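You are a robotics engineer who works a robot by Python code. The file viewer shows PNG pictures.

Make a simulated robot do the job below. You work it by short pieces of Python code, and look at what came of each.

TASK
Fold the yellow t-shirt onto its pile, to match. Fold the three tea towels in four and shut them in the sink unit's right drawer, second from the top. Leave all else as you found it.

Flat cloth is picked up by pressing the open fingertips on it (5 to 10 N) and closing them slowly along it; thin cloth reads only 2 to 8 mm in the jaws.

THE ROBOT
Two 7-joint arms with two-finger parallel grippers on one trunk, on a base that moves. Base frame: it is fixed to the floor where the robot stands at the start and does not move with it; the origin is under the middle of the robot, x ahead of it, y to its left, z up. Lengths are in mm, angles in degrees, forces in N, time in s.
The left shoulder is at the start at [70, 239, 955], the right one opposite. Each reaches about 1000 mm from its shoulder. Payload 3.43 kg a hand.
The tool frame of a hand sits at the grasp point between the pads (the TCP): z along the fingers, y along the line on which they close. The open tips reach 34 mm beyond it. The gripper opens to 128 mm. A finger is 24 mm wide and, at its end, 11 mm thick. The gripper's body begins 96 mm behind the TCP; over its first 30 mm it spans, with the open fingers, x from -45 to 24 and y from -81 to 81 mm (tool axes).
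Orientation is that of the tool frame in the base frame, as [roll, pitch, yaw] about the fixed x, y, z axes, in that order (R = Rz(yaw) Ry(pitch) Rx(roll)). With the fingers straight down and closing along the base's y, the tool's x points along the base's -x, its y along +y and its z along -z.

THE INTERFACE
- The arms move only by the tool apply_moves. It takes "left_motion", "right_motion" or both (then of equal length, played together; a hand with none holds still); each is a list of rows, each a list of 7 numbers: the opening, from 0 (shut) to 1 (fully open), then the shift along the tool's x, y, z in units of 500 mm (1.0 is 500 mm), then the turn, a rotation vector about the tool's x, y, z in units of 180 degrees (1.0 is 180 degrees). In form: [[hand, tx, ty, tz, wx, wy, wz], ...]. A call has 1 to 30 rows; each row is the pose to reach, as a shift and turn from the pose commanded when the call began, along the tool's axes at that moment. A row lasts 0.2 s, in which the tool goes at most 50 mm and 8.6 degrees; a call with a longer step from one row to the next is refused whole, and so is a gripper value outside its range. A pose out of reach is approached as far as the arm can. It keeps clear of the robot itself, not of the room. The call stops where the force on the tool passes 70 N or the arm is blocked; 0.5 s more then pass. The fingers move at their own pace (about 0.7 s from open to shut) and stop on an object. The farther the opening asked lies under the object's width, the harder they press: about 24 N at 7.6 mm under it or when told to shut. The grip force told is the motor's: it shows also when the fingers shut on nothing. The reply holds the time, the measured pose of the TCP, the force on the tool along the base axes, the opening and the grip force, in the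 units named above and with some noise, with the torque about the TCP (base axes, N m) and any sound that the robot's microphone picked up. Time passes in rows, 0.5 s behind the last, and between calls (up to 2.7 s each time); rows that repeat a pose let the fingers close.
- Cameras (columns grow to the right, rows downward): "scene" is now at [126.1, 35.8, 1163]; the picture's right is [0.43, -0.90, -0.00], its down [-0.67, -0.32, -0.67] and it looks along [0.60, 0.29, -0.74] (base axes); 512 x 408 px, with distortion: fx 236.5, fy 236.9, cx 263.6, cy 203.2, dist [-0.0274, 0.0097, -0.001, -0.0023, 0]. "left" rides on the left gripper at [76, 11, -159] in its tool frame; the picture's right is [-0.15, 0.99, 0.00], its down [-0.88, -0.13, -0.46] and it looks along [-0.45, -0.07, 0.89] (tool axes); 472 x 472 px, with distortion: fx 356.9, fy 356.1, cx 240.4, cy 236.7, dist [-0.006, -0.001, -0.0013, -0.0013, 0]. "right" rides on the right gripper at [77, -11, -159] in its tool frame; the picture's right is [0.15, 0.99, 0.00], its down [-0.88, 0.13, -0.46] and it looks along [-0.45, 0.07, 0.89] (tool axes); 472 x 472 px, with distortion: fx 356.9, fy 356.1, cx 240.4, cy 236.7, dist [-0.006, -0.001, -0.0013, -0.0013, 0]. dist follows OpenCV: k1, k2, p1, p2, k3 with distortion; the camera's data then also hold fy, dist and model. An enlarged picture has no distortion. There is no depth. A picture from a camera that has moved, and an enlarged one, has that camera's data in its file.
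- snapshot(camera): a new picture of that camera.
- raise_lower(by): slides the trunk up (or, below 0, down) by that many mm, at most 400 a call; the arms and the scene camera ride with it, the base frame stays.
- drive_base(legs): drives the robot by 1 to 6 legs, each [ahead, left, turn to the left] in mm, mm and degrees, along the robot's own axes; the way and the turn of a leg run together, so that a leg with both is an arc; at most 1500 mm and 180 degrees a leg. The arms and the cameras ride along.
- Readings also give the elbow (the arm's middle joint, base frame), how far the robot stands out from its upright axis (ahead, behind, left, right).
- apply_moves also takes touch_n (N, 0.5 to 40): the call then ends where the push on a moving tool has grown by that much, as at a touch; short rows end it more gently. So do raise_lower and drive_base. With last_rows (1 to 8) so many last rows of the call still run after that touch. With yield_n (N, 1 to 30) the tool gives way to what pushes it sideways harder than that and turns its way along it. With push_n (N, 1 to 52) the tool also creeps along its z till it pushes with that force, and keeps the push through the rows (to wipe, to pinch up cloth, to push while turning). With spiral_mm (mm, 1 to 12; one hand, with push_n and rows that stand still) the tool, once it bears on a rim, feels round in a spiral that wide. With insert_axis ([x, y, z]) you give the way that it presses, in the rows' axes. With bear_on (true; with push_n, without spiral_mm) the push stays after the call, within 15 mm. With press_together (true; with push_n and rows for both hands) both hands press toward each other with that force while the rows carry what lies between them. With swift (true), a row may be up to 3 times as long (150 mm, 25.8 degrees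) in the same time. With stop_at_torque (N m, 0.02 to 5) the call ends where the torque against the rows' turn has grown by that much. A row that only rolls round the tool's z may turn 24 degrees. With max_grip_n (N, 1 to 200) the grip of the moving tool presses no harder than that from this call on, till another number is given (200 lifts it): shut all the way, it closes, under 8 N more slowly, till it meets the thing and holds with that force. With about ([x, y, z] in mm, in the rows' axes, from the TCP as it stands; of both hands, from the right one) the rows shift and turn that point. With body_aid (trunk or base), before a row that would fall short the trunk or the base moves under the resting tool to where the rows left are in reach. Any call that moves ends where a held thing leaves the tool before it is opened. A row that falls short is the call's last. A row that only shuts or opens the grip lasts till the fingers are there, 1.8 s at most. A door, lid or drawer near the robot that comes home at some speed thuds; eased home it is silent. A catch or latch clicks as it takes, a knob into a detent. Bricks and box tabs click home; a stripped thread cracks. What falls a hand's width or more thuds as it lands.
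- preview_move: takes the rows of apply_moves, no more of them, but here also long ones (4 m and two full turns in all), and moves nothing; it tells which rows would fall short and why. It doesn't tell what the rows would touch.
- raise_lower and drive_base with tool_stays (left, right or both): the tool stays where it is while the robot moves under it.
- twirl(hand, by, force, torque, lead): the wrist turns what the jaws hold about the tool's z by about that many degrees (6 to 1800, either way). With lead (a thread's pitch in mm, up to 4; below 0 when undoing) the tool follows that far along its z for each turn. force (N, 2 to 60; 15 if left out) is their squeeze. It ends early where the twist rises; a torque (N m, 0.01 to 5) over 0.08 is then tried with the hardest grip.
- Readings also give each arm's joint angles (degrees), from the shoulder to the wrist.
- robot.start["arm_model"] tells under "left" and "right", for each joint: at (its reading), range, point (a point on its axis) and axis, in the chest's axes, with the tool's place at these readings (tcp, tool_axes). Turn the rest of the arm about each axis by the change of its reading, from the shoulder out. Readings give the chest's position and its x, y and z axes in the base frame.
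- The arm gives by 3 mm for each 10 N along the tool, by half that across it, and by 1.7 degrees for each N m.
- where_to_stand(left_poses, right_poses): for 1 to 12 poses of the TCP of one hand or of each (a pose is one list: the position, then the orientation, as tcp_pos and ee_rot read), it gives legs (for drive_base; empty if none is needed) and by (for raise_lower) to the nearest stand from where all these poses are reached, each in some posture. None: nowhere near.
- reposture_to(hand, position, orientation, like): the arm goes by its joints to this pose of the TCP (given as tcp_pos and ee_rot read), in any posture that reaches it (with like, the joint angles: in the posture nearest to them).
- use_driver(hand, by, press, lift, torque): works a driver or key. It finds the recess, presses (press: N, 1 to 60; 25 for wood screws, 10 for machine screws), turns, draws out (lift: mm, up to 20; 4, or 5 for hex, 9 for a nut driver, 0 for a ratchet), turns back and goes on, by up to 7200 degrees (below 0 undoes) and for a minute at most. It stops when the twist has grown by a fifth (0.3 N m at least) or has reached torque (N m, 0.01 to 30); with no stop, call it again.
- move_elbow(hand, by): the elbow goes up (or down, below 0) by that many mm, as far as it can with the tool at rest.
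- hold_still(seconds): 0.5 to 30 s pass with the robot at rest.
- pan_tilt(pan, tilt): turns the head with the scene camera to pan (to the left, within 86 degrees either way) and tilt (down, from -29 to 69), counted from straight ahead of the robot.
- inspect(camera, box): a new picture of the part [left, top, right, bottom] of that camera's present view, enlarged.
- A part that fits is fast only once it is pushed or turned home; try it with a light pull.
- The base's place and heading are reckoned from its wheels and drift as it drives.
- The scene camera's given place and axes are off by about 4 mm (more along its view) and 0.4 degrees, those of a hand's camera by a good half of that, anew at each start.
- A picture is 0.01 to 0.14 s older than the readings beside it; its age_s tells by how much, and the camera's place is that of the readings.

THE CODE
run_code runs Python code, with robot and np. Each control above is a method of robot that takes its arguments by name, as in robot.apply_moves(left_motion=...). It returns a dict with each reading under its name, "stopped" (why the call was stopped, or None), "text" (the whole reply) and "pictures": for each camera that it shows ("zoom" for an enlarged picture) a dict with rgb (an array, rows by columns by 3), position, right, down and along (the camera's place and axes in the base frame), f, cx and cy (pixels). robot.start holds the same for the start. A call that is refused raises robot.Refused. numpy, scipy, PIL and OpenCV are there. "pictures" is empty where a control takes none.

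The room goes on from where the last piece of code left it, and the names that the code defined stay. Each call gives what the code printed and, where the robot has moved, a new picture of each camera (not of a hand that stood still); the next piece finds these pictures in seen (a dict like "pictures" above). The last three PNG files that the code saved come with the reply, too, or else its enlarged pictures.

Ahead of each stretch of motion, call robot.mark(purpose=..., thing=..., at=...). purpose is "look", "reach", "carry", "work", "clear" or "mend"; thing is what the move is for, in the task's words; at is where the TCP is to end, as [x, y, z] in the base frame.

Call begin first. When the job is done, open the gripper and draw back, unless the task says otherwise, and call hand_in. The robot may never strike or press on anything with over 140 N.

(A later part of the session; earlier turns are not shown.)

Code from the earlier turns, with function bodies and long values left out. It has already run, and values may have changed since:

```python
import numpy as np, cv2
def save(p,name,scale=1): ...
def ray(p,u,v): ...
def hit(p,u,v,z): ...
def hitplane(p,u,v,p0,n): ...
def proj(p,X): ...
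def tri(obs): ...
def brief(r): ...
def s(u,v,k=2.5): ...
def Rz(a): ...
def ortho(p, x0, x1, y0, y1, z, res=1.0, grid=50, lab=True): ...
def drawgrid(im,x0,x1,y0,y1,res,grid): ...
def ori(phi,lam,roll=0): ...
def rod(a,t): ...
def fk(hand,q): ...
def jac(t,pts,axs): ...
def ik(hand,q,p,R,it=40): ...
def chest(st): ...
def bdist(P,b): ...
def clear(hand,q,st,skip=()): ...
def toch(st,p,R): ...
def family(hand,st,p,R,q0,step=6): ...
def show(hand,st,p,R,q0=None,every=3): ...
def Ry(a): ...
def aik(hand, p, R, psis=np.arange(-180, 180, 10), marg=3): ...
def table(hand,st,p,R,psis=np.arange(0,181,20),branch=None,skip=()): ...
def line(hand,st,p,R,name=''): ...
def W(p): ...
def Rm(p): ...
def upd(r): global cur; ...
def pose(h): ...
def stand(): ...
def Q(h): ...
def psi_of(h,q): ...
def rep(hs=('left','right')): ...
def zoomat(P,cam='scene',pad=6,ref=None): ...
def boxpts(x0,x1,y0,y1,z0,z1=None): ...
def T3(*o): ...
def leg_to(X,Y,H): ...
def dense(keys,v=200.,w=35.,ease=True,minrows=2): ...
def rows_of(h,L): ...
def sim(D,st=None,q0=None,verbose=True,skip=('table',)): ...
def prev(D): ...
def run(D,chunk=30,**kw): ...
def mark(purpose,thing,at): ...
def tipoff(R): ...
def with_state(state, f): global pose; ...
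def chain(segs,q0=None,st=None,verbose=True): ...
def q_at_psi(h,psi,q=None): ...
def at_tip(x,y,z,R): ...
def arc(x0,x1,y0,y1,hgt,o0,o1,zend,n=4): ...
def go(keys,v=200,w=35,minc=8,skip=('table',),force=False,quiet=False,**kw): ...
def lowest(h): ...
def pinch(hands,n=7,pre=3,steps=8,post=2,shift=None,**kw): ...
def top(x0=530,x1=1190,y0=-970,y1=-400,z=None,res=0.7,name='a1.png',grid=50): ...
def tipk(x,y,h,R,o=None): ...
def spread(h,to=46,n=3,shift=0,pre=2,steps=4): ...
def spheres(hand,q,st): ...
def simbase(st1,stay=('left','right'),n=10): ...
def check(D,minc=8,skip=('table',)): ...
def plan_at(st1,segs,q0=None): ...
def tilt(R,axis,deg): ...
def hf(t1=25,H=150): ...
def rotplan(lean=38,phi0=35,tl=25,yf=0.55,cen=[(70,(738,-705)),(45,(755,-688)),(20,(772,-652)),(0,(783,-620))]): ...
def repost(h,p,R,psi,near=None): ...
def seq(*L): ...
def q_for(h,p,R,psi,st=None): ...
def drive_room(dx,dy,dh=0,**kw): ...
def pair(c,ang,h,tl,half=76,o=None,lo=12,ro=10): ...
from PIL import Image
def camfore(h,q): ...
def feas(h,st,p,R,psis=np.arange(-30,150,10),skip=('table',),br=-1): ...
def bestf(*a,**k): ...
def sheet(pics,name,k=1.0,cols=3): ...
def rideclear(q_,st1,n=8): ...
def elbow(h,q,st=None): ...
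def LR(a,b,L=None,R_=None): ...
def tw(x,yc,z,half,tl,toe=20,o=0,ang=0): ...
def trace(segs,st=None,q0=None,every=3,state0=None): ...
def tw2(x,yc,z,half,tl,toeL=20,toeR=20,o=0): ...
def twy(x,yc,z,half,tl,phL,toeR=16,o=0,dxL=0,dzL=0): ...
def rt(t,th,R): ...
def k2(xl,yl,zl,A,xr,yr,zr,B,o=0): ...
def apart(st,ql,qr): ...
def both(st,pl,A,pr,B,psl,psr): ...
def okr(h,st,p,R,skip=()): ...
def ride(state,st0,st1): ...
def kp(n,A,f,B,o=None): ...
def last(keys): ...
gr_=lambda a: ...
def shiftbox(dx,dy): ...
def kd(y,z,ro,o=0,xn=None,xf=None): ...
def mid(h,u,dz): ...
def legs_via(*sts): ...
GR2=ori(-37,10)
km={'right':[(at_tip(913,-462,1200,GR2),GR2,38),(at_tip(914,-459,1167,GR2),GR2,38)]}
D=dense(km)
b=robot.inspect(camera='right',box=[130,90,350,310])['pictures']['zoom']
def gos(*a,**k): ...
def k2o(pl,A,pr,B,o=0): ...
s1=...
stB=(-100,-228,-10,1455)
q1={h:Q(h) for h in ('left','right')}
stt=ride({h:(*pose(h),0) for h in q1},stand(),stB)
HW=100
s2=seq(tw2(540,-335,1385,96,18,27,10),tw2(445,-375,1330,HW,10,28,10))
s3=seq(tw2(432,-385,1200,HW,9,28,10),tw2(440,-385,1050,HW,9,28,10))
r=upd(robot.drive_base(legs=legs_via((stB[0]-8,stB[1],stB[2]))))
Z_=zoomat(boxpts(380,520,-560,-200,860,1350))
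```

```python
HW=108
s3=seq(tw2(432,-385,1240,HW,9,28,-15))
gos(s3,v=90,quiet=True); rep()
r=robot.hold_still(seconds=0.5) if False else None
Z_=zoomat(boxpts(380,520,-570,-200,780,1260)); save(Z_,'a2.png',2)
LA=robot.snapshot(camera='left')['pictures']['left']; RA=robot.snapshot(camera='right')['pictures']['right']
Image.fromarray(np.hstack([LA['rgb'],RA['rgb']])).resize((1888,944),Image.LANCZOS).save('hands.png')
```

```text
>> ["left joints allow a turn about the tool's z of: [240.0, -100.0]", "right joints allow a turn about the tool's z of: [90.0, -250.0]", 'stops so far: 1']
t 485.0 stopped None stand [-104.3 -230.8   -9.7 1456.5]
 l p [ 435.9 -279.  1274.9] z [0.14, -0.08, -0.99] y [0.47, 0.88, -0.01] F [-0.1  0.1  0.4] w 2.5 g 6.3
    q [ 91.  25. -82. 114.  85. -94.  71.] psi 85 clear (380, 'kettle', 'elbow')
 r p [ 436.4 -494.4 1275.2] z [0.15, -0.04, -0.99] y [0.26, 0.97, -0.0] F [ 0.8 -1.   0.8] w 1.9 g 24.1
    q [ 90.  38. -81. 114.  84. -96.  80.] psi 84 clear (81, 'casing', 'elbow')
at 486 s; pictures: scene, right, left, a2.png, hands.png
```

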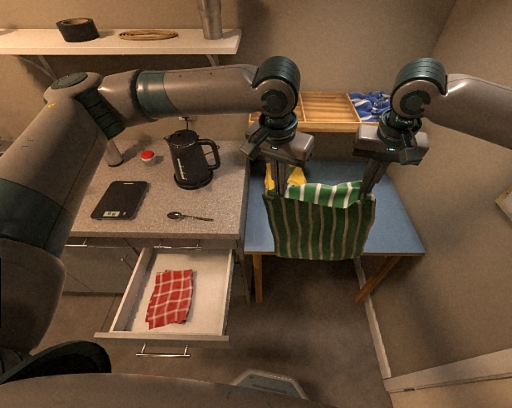

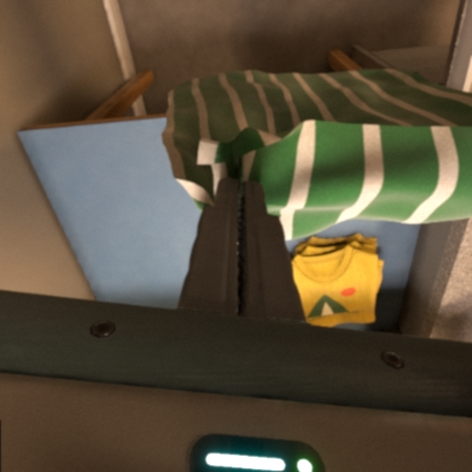

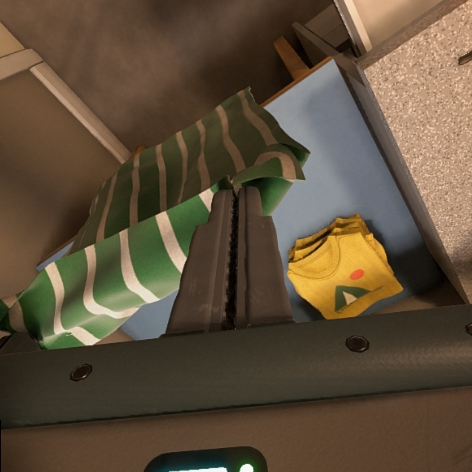

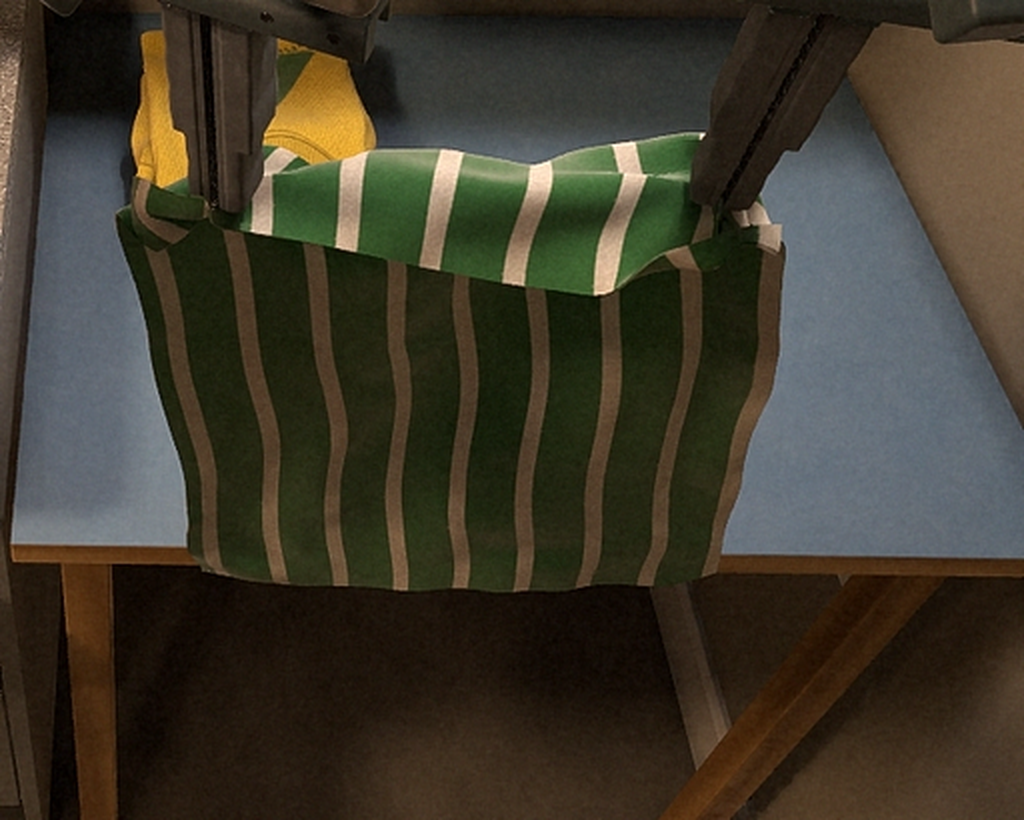

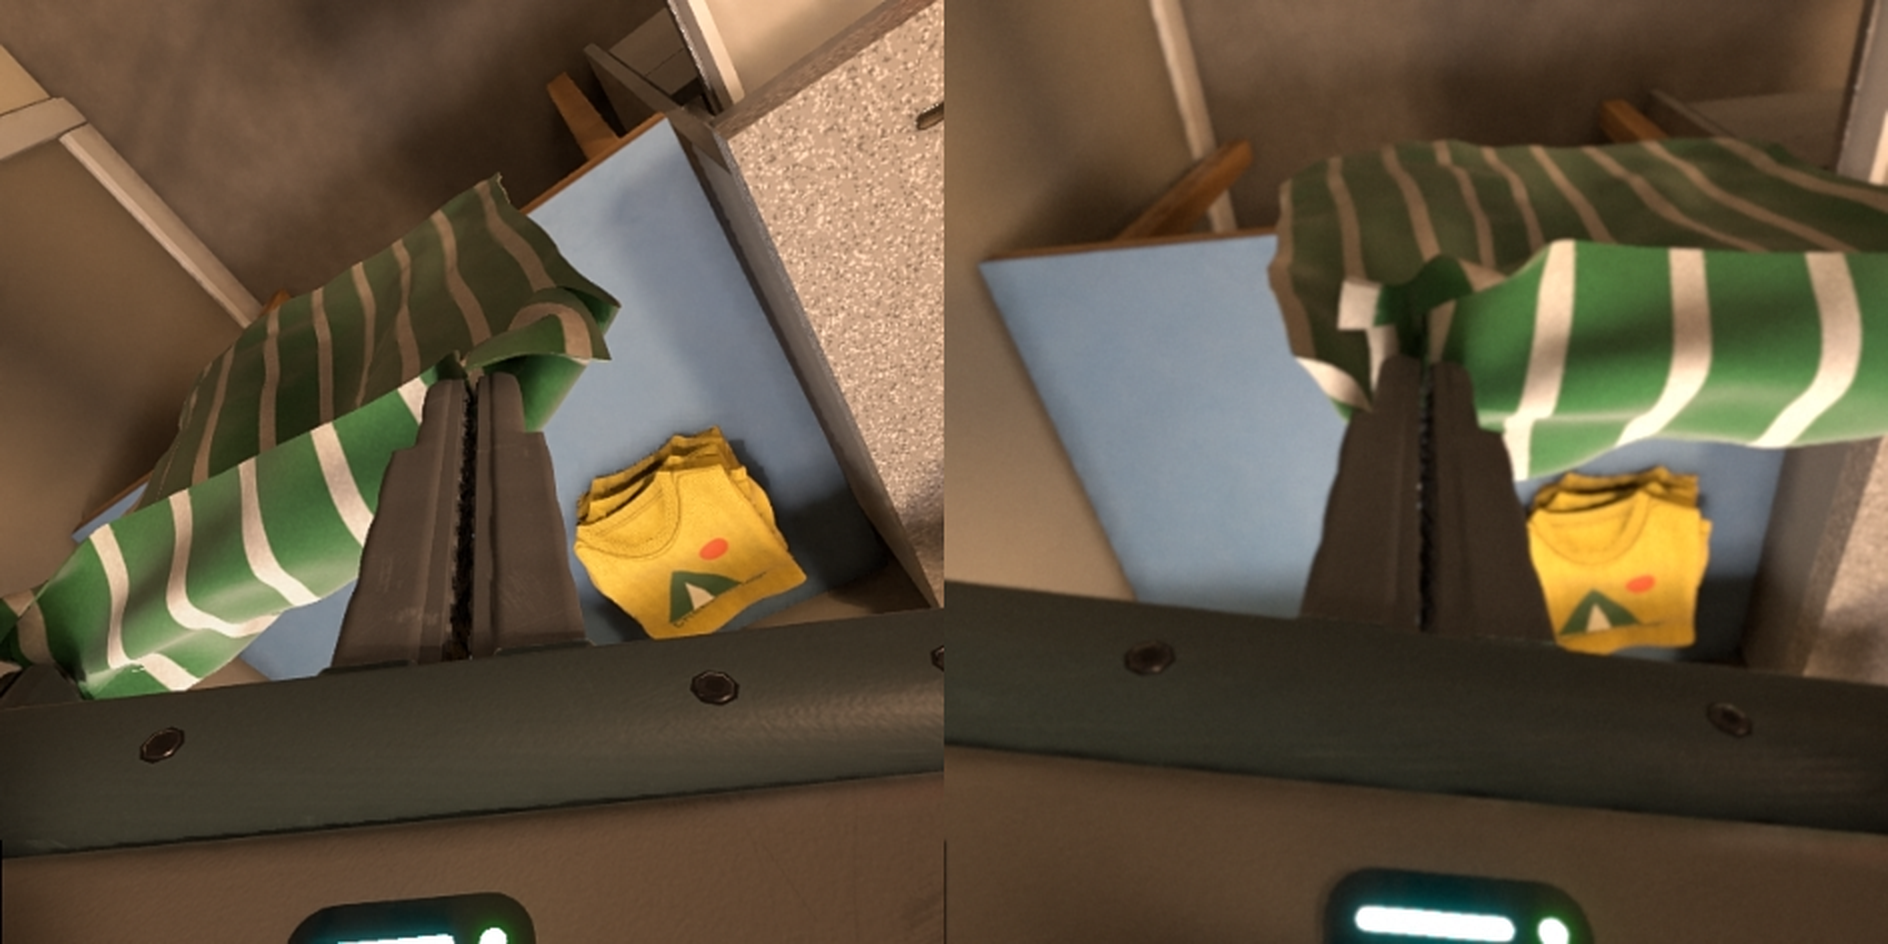

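```python
print(T3((LA,*s(443,210,2)),(Z_,*s(279,583,2))),T3((LA,*s(358,265,2)),(Z_,*s(400,590,2))),T3((RA,*s(1487-944,148,2)),(Z_,*s(461,589,2))))
mark('work','green tea towel',(770,-495,1100))
gos(seq(tw2(440,-388,1100,HW,9,28,-12)),v=120,quiet=True)
r=upd(robot.drive_base(legs=legs_via((10,-232,-10)))); rep(); print(lowest('left'),lowest('right'))
s4=seq(tw2(660,-392,1105,HW,14,26,-8),tw2(755,-392,1060,HW,18,25,-4))
gos(s4,v=110,quiet=True); rep()
Z_=zoomat(boxpts(480,800,-590,-200,720,1050)); save(Z_,'a2.png',2)
z=top(480,860,-620,-170,z=783,res=0.5,name='top.png',grid=20)
```

```text
([472.0, -333.9, 851.6], [1.6, 1.6]) ([463.4, -412.1, 859.5], [0.3, 0.3]) ([459.1, -456.1, 860.7], [6.4, 6.4])
  >> ["left joints allow a turn about the tool's z of: [240.0, -120.0]", "right joints allow a turn about the tool's z of: [100.0, -250.0]", 'stops so far: 1']
t 490.6 stopped None stand [  14.4 -236.7  -10.1 1454.4]
 l p [ 562.6 -291.  1135.7] z [0.14, -0.07, -0.99] y [0.48, 0.88, 0.0] F [0. 0. 0.] w 2.5 g 6.2
    q [ 80.  25. -91. 112.  71. -86.  69.] psi 87 clear (239, 'kettle', 'elbow')
 r p [ 561.8 -506.1 1135.9] z [0.15, -0.03, -0.99] y [0.22, 0.98, -0.0] F [ 1.2 -1.  -0.1] w 1.9 g 24.7
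    q [ 78.  38. -87. 111.  71. -87.  76.] psi 86 clear (78, 'wallR', 'elbow')
[ 558.6 -288.7 1100.6] [ 557.3 -505.  1100.8]
  >> ["left joints allow a turn about the tool's z of: [220.0, -180.0]", "right joints allow a turn about the tool's z of: [180.0, -220.0]", 'stops so far: 1']
t 493.9 stopped None stand [  16.4 -236.3  -10.1 1454.2]
 l p [ 755.1 -283.2 1094.8] z [0.28, -0.13, -0.95] y [0.42, 0.91, -0.0] F [-0.4  0.1  0.2] w 2.5 g 6.2
    q [ 77.  22. -89.  81.  66. -72.  48.] psi 87 clear (96, 'shelf', 'body')
 r p [ 754.8 -499.8 1095.1] z [0.31, -0.02, -0.95] y [0.07, 1.0, 0.0] F [ 0.6 -2.1 -0.7] w 1.9 g 24.0
    q [ 77.  23. -87.  74.  65. -72.  48.] psi 85 clear (116, 'shelf', 'body')
at 494 s; pictures: scene, right, left, a2.png, top.png
```

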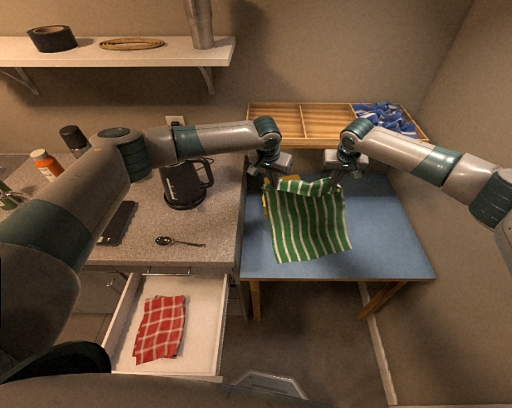

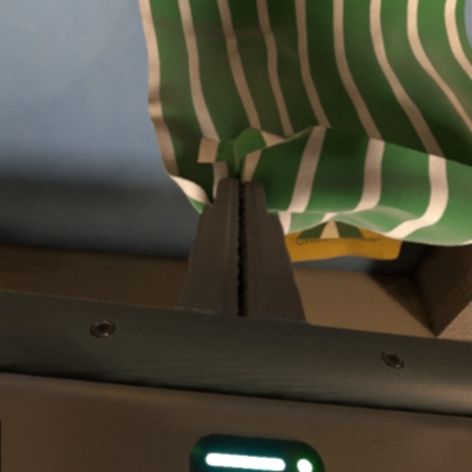

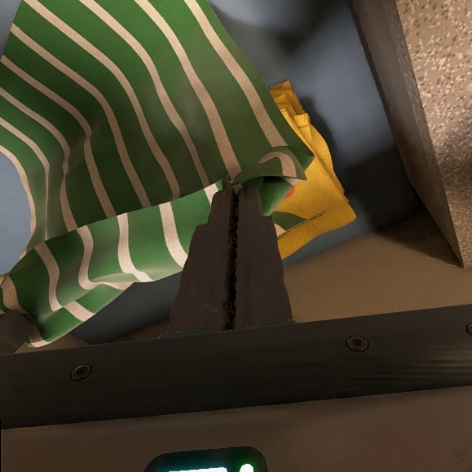

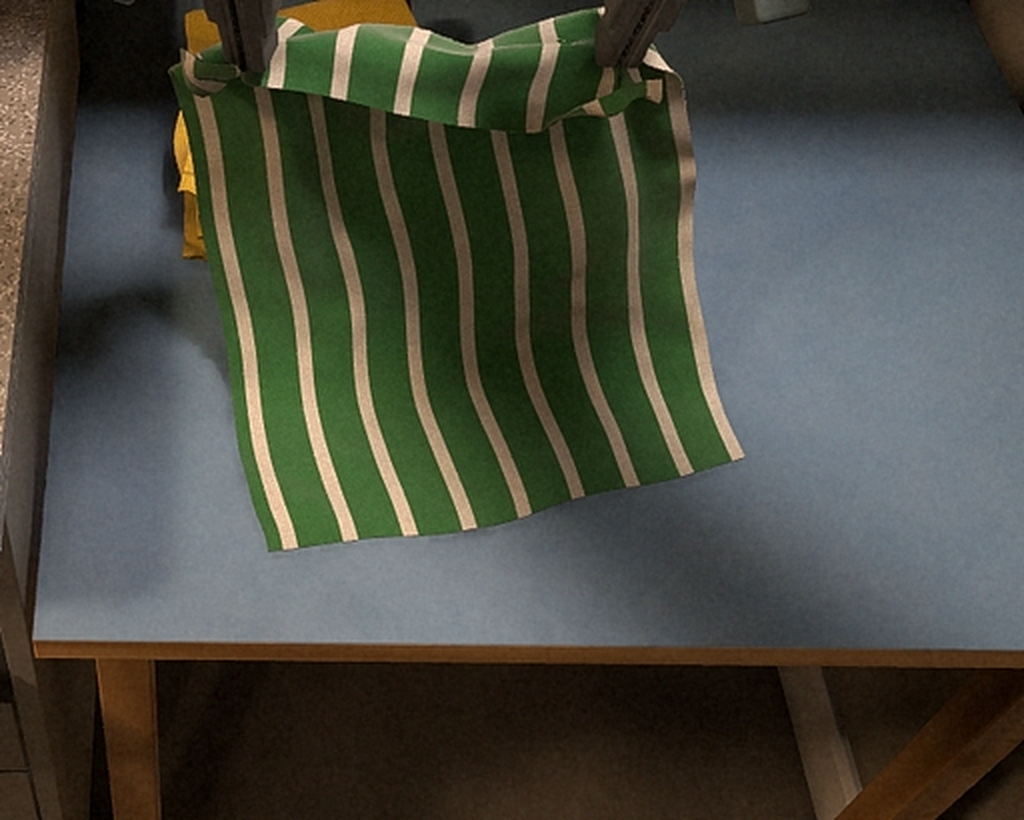

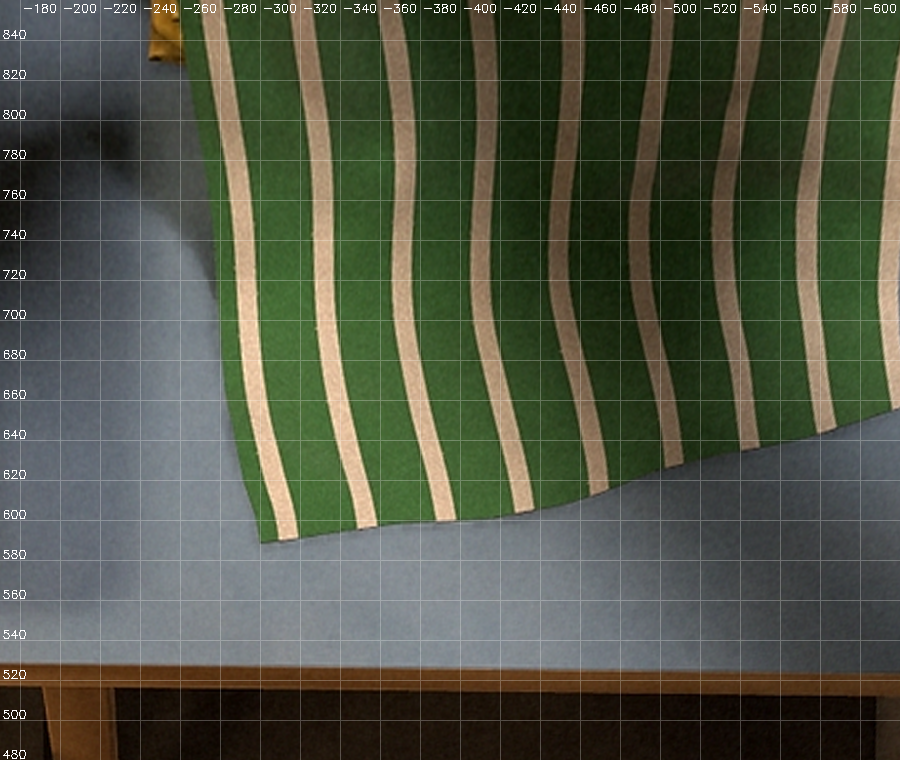

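```python
def twg(x,z,tl,toeL=26,toeR=-6,dxR=-5,dzR=-28,yc=-385):
    A=ori(-toeL,tl); B=ori(toeR,tl)
    return {'left':(at_tip(x,yc+HW,z,A),A,0),'right':(at_tip(x+dxR,yc-HW+2,z+dzR,B),B,0)}
s5=seq(twg(725,1195,18,dzR=-15),twg(580,1215,12,yc=-375),twg(480,1205,8,28,-10,yc=-372))
trace([s5],every=4)
mark('mend','green tea towel',s5['right'][-1][0]); gos(s5,v=120,quiet=True); rep()
```

```text
0  |l [ 755 -283 1102] q[ 77  22 -89  81  66 -72  47] psi87 cf28 95shelf/body |r [ 755 -499 1101] q[ 77  23 -87  73  66 -72  48] psi85 cf28 114shelf/body
4  |l [ 728 -277 1227] q[ 86  26 -85  91  73 -81  50] psi86 cf22 197shelf/body |r [ 724 -492 1213] q[ 85  26 -84  85  70 -83  55] psi84 cf24 148wallR/elbow
8  |l [ 583 -268 1250] q[ 89  28 -84 114  80 -91  69] psi86 cf25 285kettle/elbow |r [ 578 -481 1222] q[ 84  35 -83 112  76 -91  71] psi84 cf25 93wallR/elbow
12  |l [ 485 -266 1240] q[ 88  26 -84 127  83 -94  82] psi86 cf29 279kettle/elbow |r [ 480 -479 1212] q[ 83  40 -83 127  79 -95  86] psi84 cf30 69wallR/elbow

  >> ["left joints allow a turn about the tool's z of: [250.0, -90.0]", "right joints allow a turn about the tool's z of: [90.0, -260.0]", 'stops so far: 1']
t 498.8 stopped None stand [  14.9 -236.7  -10.1 1454.4]
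 l p [ 484.1 -265.9 1239.5] z [0.13, -0.07, -0.99] y [0.47, 0.88, 0.0] F [ 0.3 -0.1  0.2] w 2.5 g 5.8
    q [ 89.  26. -85. 128.  84. -93.  83.] psi 86 clear (285, 'kettle', 'elbow')
 r p [ 480.8 -479.5 1212.1] z [0.13, -0.03, -0.99] y [0.17, 0.99, -0.01] F [ 1.6 -0.1 -0.5] w 1.9 g 23.5
    q [ 84.  40. -84. 127.  80. -94.  86.] psi 85 clear (68, 'wallR', 'elbow')
at 499 s; pictures: scene, right, left
```

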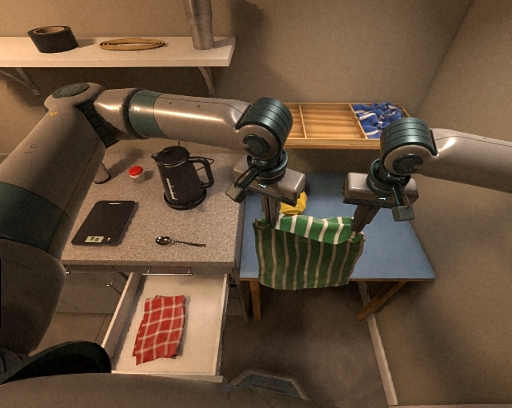

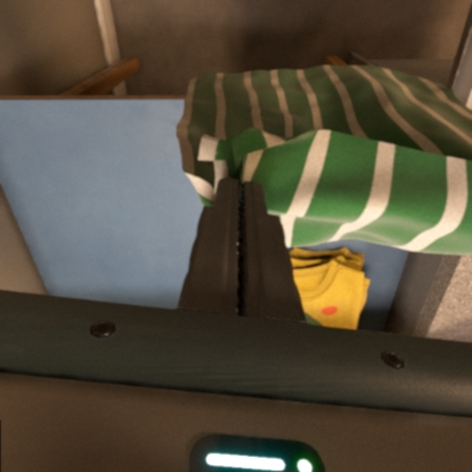

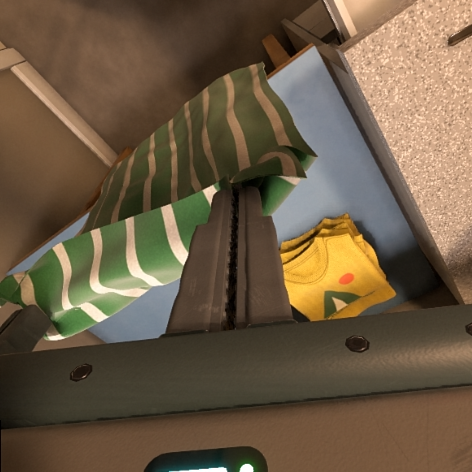

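```python
Z_=zoomat(boxpts(430,560,-590,-200,780,1220)); save(Z_,'a2.png',2)
LA=robot.snapshot(camera='left')['pictures']['left']; RA=robot.snapshot(camera='right')['pictures']['right']
Image.fromarray(np.hstack([LA['rgb'],RA['rgb']])).resize((1888,944),Image.LANCZOS).save('hands.png')
```

```text
at 502 s; pictures: a2.png, hands.png
```

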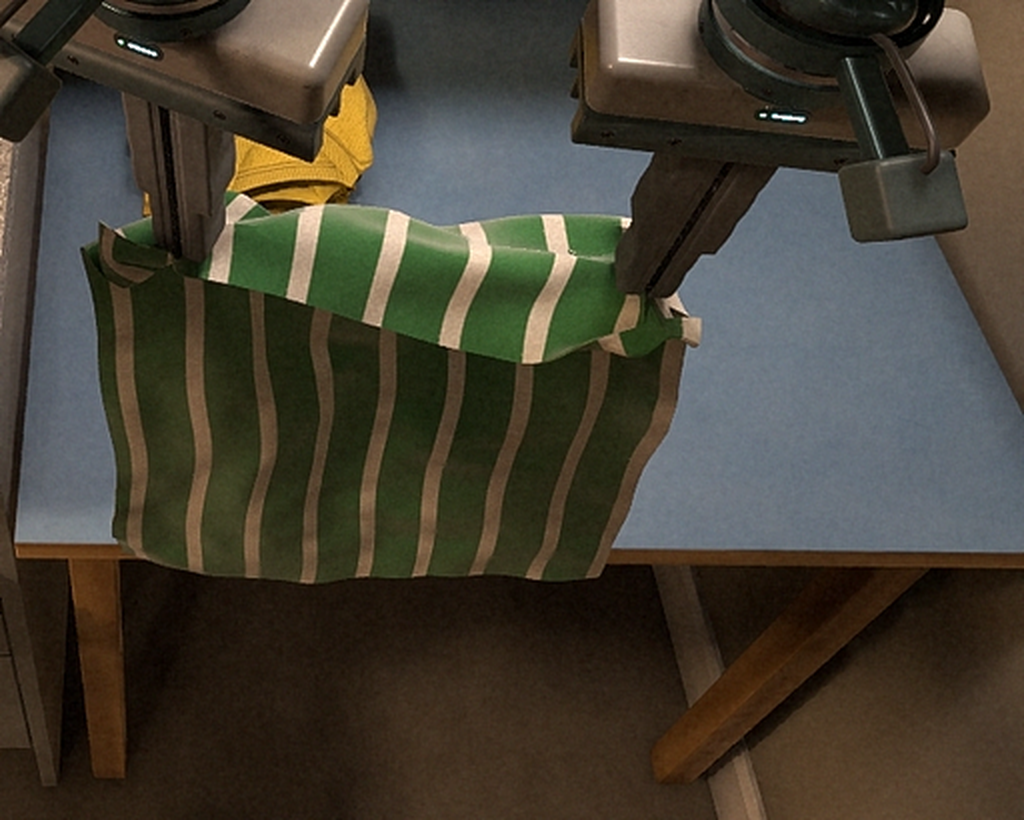

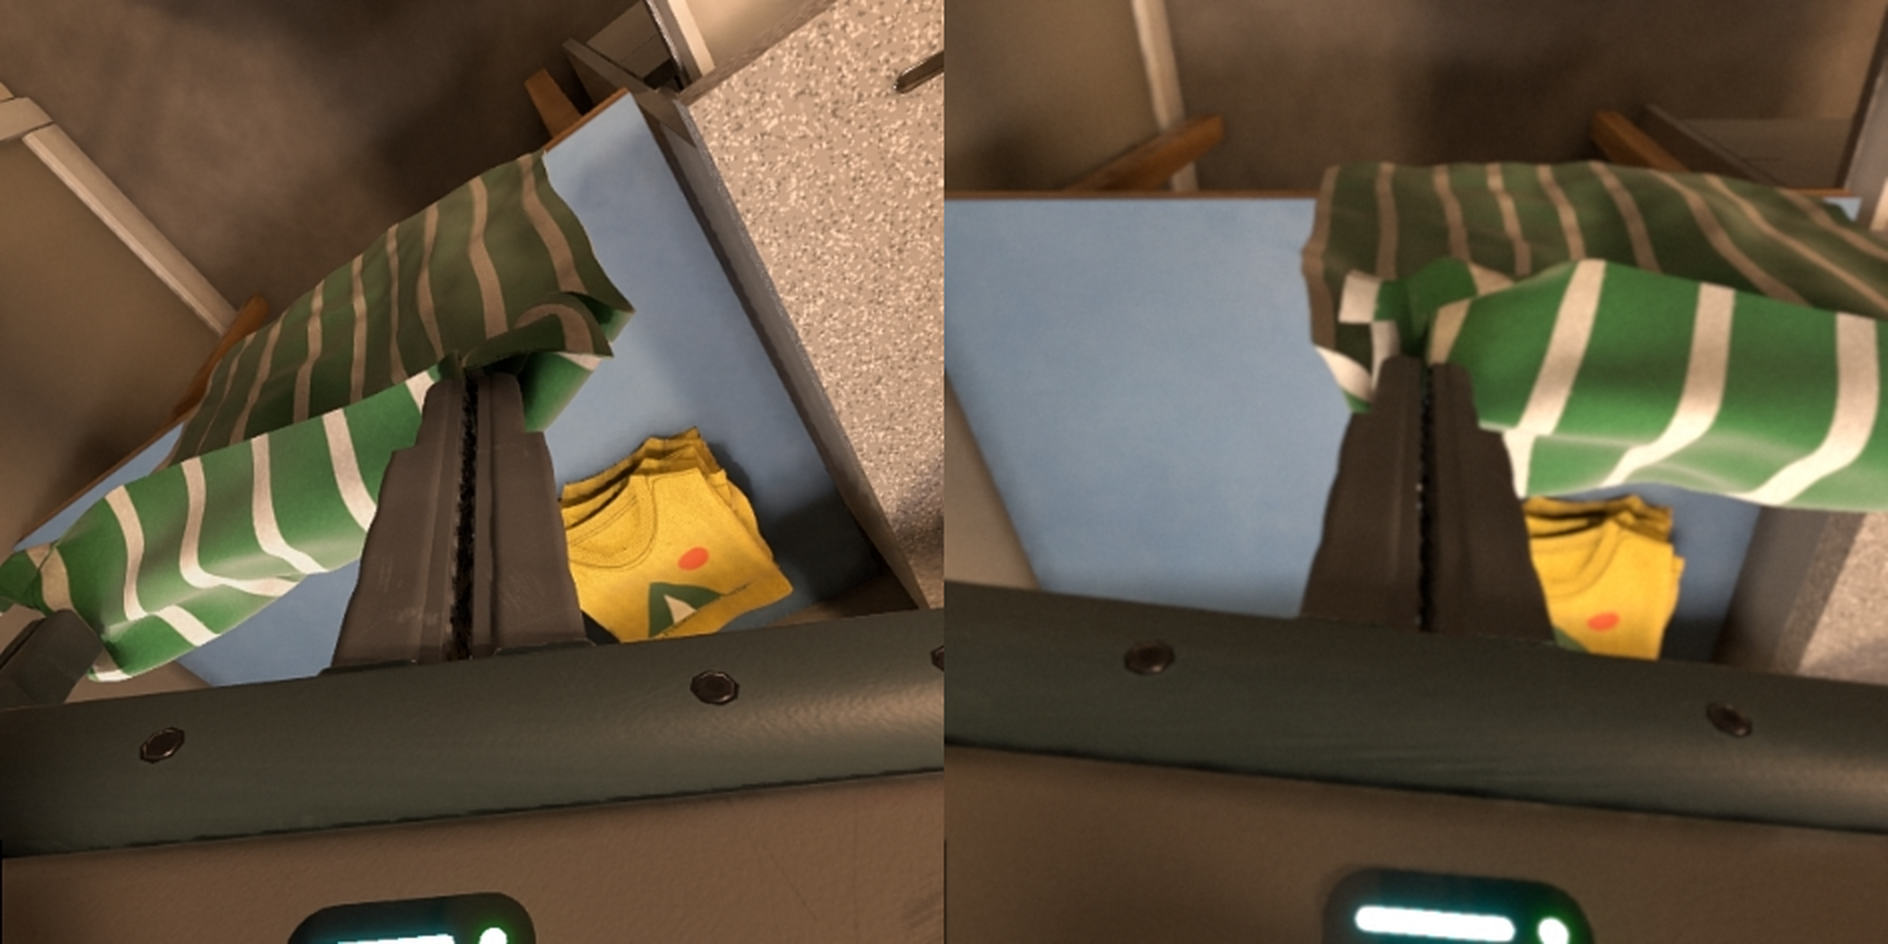

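```python
s5=seq(twg(470,1140,8,28,-10,yc=-378),twg(550,1128,11,yc=-385),twg(650,1100,14,dxR=-10,dzR=-26,yc=-388),twg(715,1045,17,toeR=-4,dxR=-14,dzR=-24,yc=-388))
mark('work','green tea towel',s5['right'][-1][0]); gos(s5,v=100,quiet=True); rep()
Z_=zoomat(boxpts(480,800,-590,-200,720,1050)); save(Z_,'a2.png',2)
z=top(480,860,-620,-170,z=783,res=0.5,name='top.png',grid=20)
```

```text
>> ["left joints allow a turn about the tool's z of: [230.0, -180.0]", "right joints allow a turn about the tool's z of: [180.0, -230.0]", 'stops so far: 1']
t 506.6 stopped None stand [  16.2 -236.3  -10.1 1455.3]
 l p [ 714.3 -279.4 1080.2] z [0.26, -0.13, -0.96] y [0.44, 0.9, 0.0] F [-0.7  0.2  0.3] w 2.5 g 6.3
    q [ 76.  25. -92.  89.  64. -72.  52.] psi 88 clear (128, 'shelf', 'body')
 r p [ 700.3 -494.2 1057. ] z [0.29, -0.02, -0.96] y [0.08, 1.0, 0.0] F [ 0.8 -1.7 -0.1] w 1.9 g 23.8
    q [ 74.  27. -90.  84.  62. -71.  56.] psi 87 clear (145, 'wallR', 'elbow')
at 507 s; pictures: scene, right, left, a2.png, top.png
```

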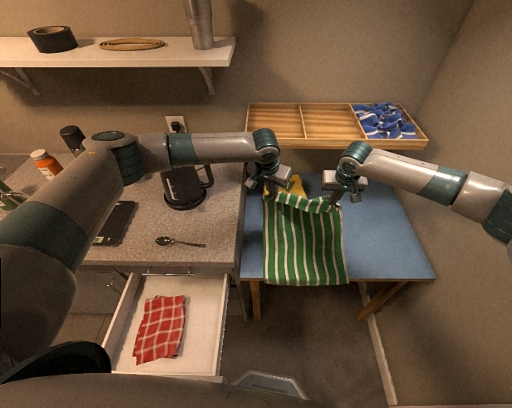

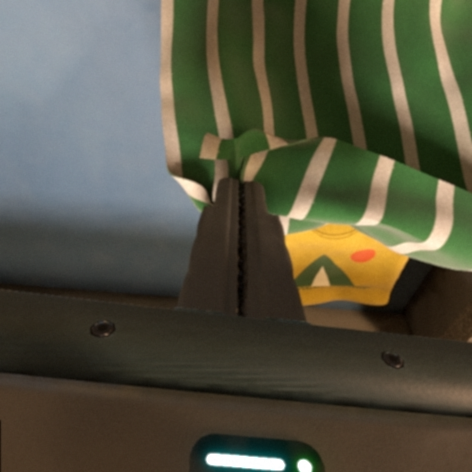

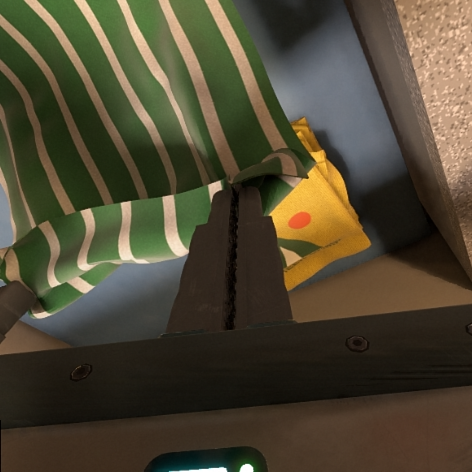

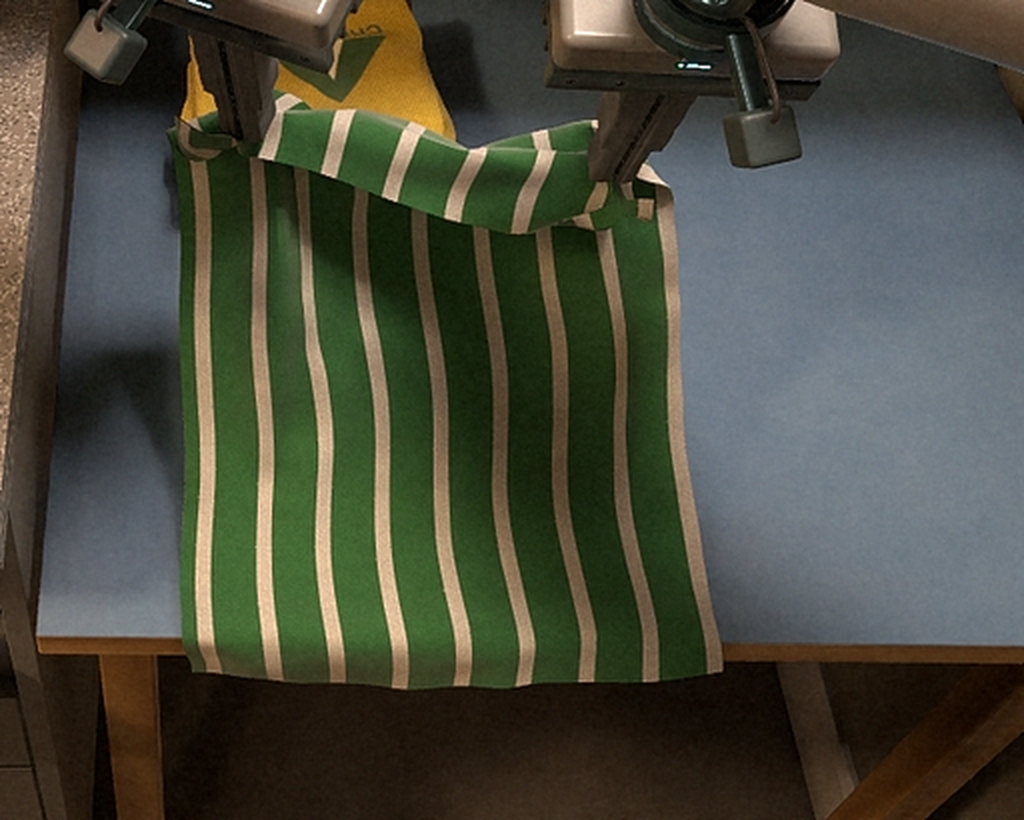

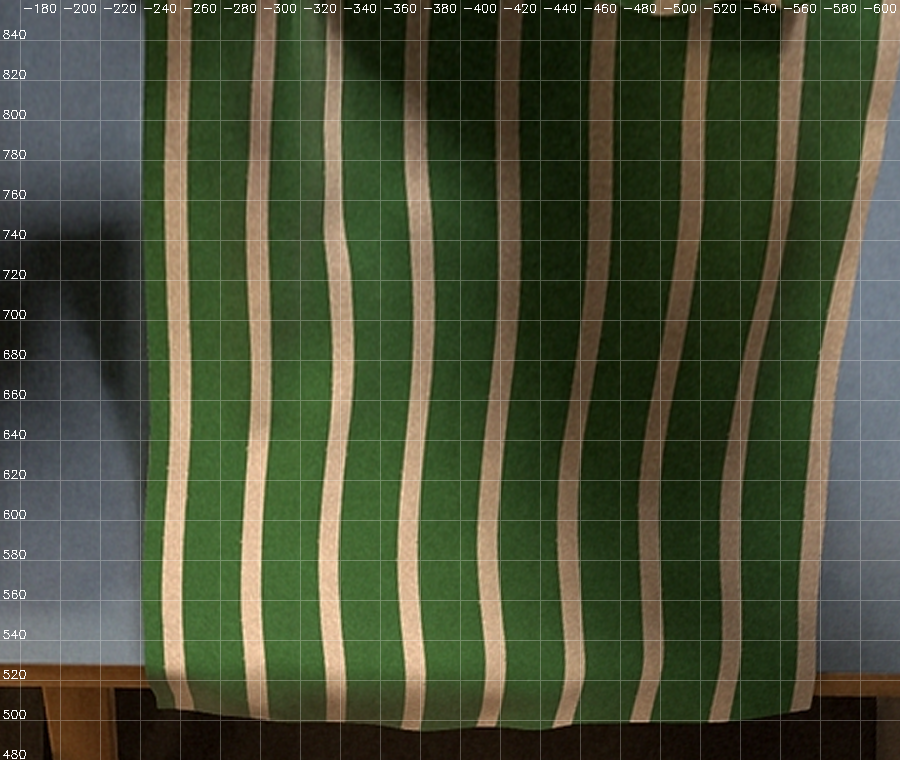

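```python
s5=seq(twg(750,1012,18,toeR=-4,dxR=-14,dzR=-20,yc=-390),twg(768,1012,18,toeR=-4,dxR=-14,dzR=-20,yc=-390))
gos(s5,v=60,quiet=True); rep()
Z_=zoomat(boxpts(480,800,-590,-200,720,1050)); save(Z_,'a2.png',2)
z=top(480,860,-620,-170,z=783,res=0.5,name='top.png',grid=20)
```

```text
>> ["left joints allow a turn about the tool's z of: [220.0, -180.0]", "right joints allow a turn about the tool's z of: [180.0, -220.0]", 'stops so far: 1']
t 509.2 stopped None stand [  16.6 -236.4  -10.1 1454.4]
 l p [ 767.  -281.4 1047.1] z [0.28, -0.14, -0.95] y [0.44, 0.9, -0.0] F [-0.6 -0.1 -0.3] w 2.5 g 6.1
    q [ 75.  21. -92.  76.  65. -65.  44.] psi 89 clear (74, 'shelf', 'body')
 r p [ 752.8 -495.7 1027.7] z [0.31, -0.02, -0.95] y [0.07, 1.0, -0.0] F [ 0.9 -1.9 -0.6] w 1.9 g 23.9
    q [ 72.  21. -89.  70.  62. -66.  48.] psi 86 clear (110, 'shelf', 'body')
at 510 s; pictures: scene, right, left, a2.png, top.png
```

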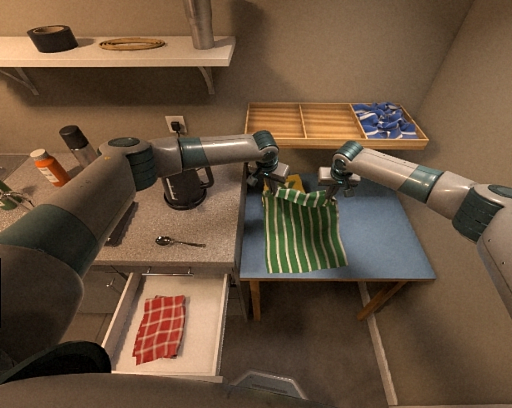

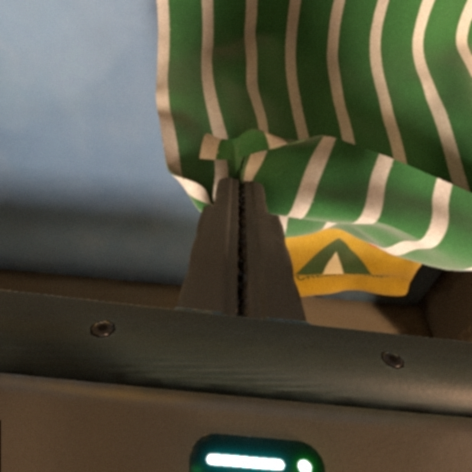

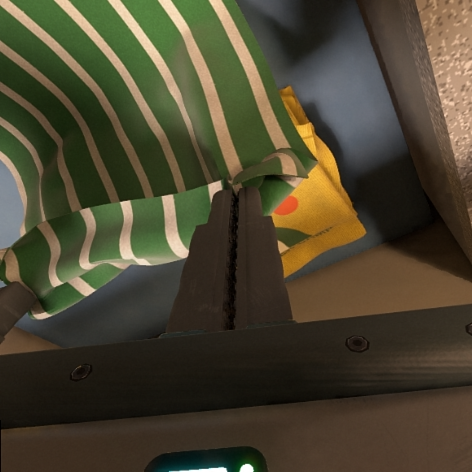

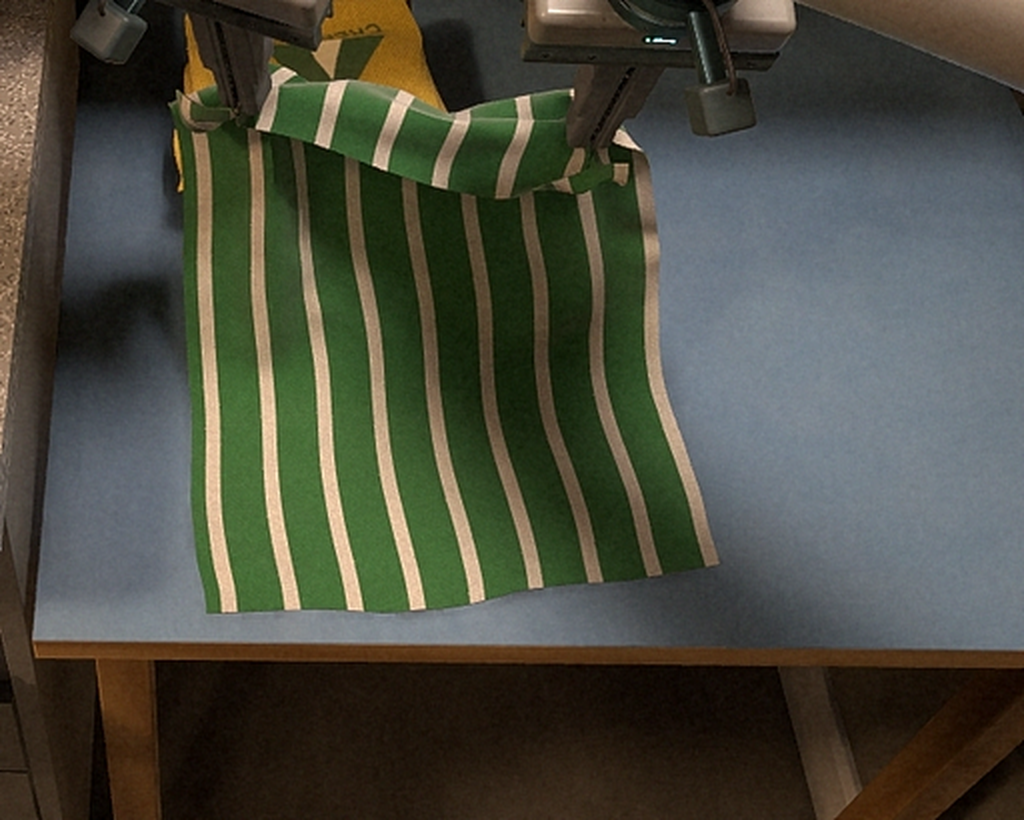

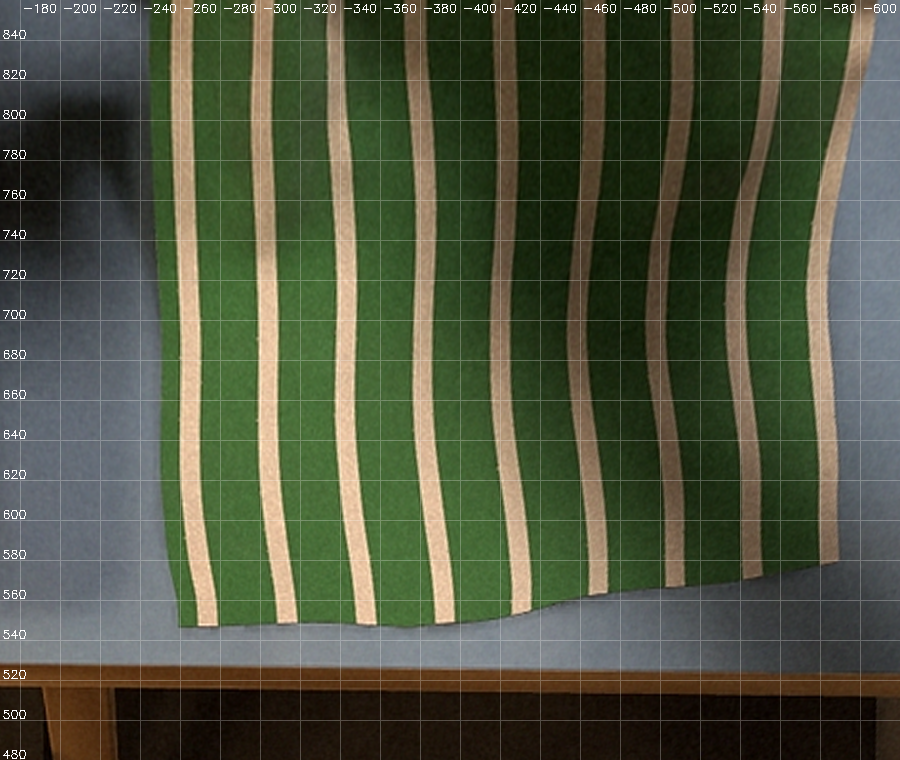

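```python
s6=seq(k2o((748,-300,975),ori(-25,17),(765,-514,966),ori(-2,17)),k2o((682,-320,936),ori(-22,15),(712,-533,932),ori(3,15)),k2o((617,-330,880),ori(-20,13),(650,-543,878),ori(8,13)),k2o((582,-333,826),ori(-19,11),(617,-546,826),ori(10,11)))
gos(s6,v=120); 
Z_=zoomat(boxpts(520,840,-610,-230,780,860)); save(Z_,'a2.png',2)
LA=robot.snapshot(camera='left')['pictures']['left']; RA=robot.snapshot(camera='right')['pictures']['right']
Image.fromarray(np.hstack([LA['rgb'],RA['rgb']])).resize((1888,944),Image.LANCZOS).save('hands.png')
z=top(500,860,-620,-170,z=784,res=0.5,name='top.png',grid=20)
```

```text
left rows 14 err 0.1 clear (74, 'shelf', 'body', 0) table (171, 13) psi 85..89 end 85 lim 36 q [  58.   13. -100.   80.   50.  -65.   70.]
right rows 14 err 0.1 clear (97, 'shelf', 'body', 2) table (171, 13) psi 86..92 end 92 lim 42 q [ 58.  30. -95.  75.  60. -55.  35.]
 arms apart (77, 13)
  >> ["left joints allow a turn about the tool's z of: [260.0, -150.0]", "right joints allow a turn about the tool's z of: [200.0, -220.0]", 'stops so far: 1']
t 513.3 stopped None stand [  15.3 -237.   -10.1 1455. ]
 l p [ 584.9 -334.5  861.7] z [0.18, -0.06, -0.98] y [0.32, 0.95, 0.0] F [-0.   0.3  0.7] w 2.5 g 6.4
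    q [ 58.  13. -99.  80.  49. -66.  70.] psi 84 clear (132, 'counter', 'body')
 r p [ 620.5 -546.2  860.7] z [0.19, 0.04, -0.98] y [-0.17, 0.98, 0.01] F [ 1.4 -0.8 -0.5] w 1.9 g 23.9
    q [ 59.  30. -94.  75.  60. -55.  34.] psi 92 clear (130, 'switch', 'elbow')
at 513 s; pictures: scene, right, left, a2.png, hands.png, top.png
```

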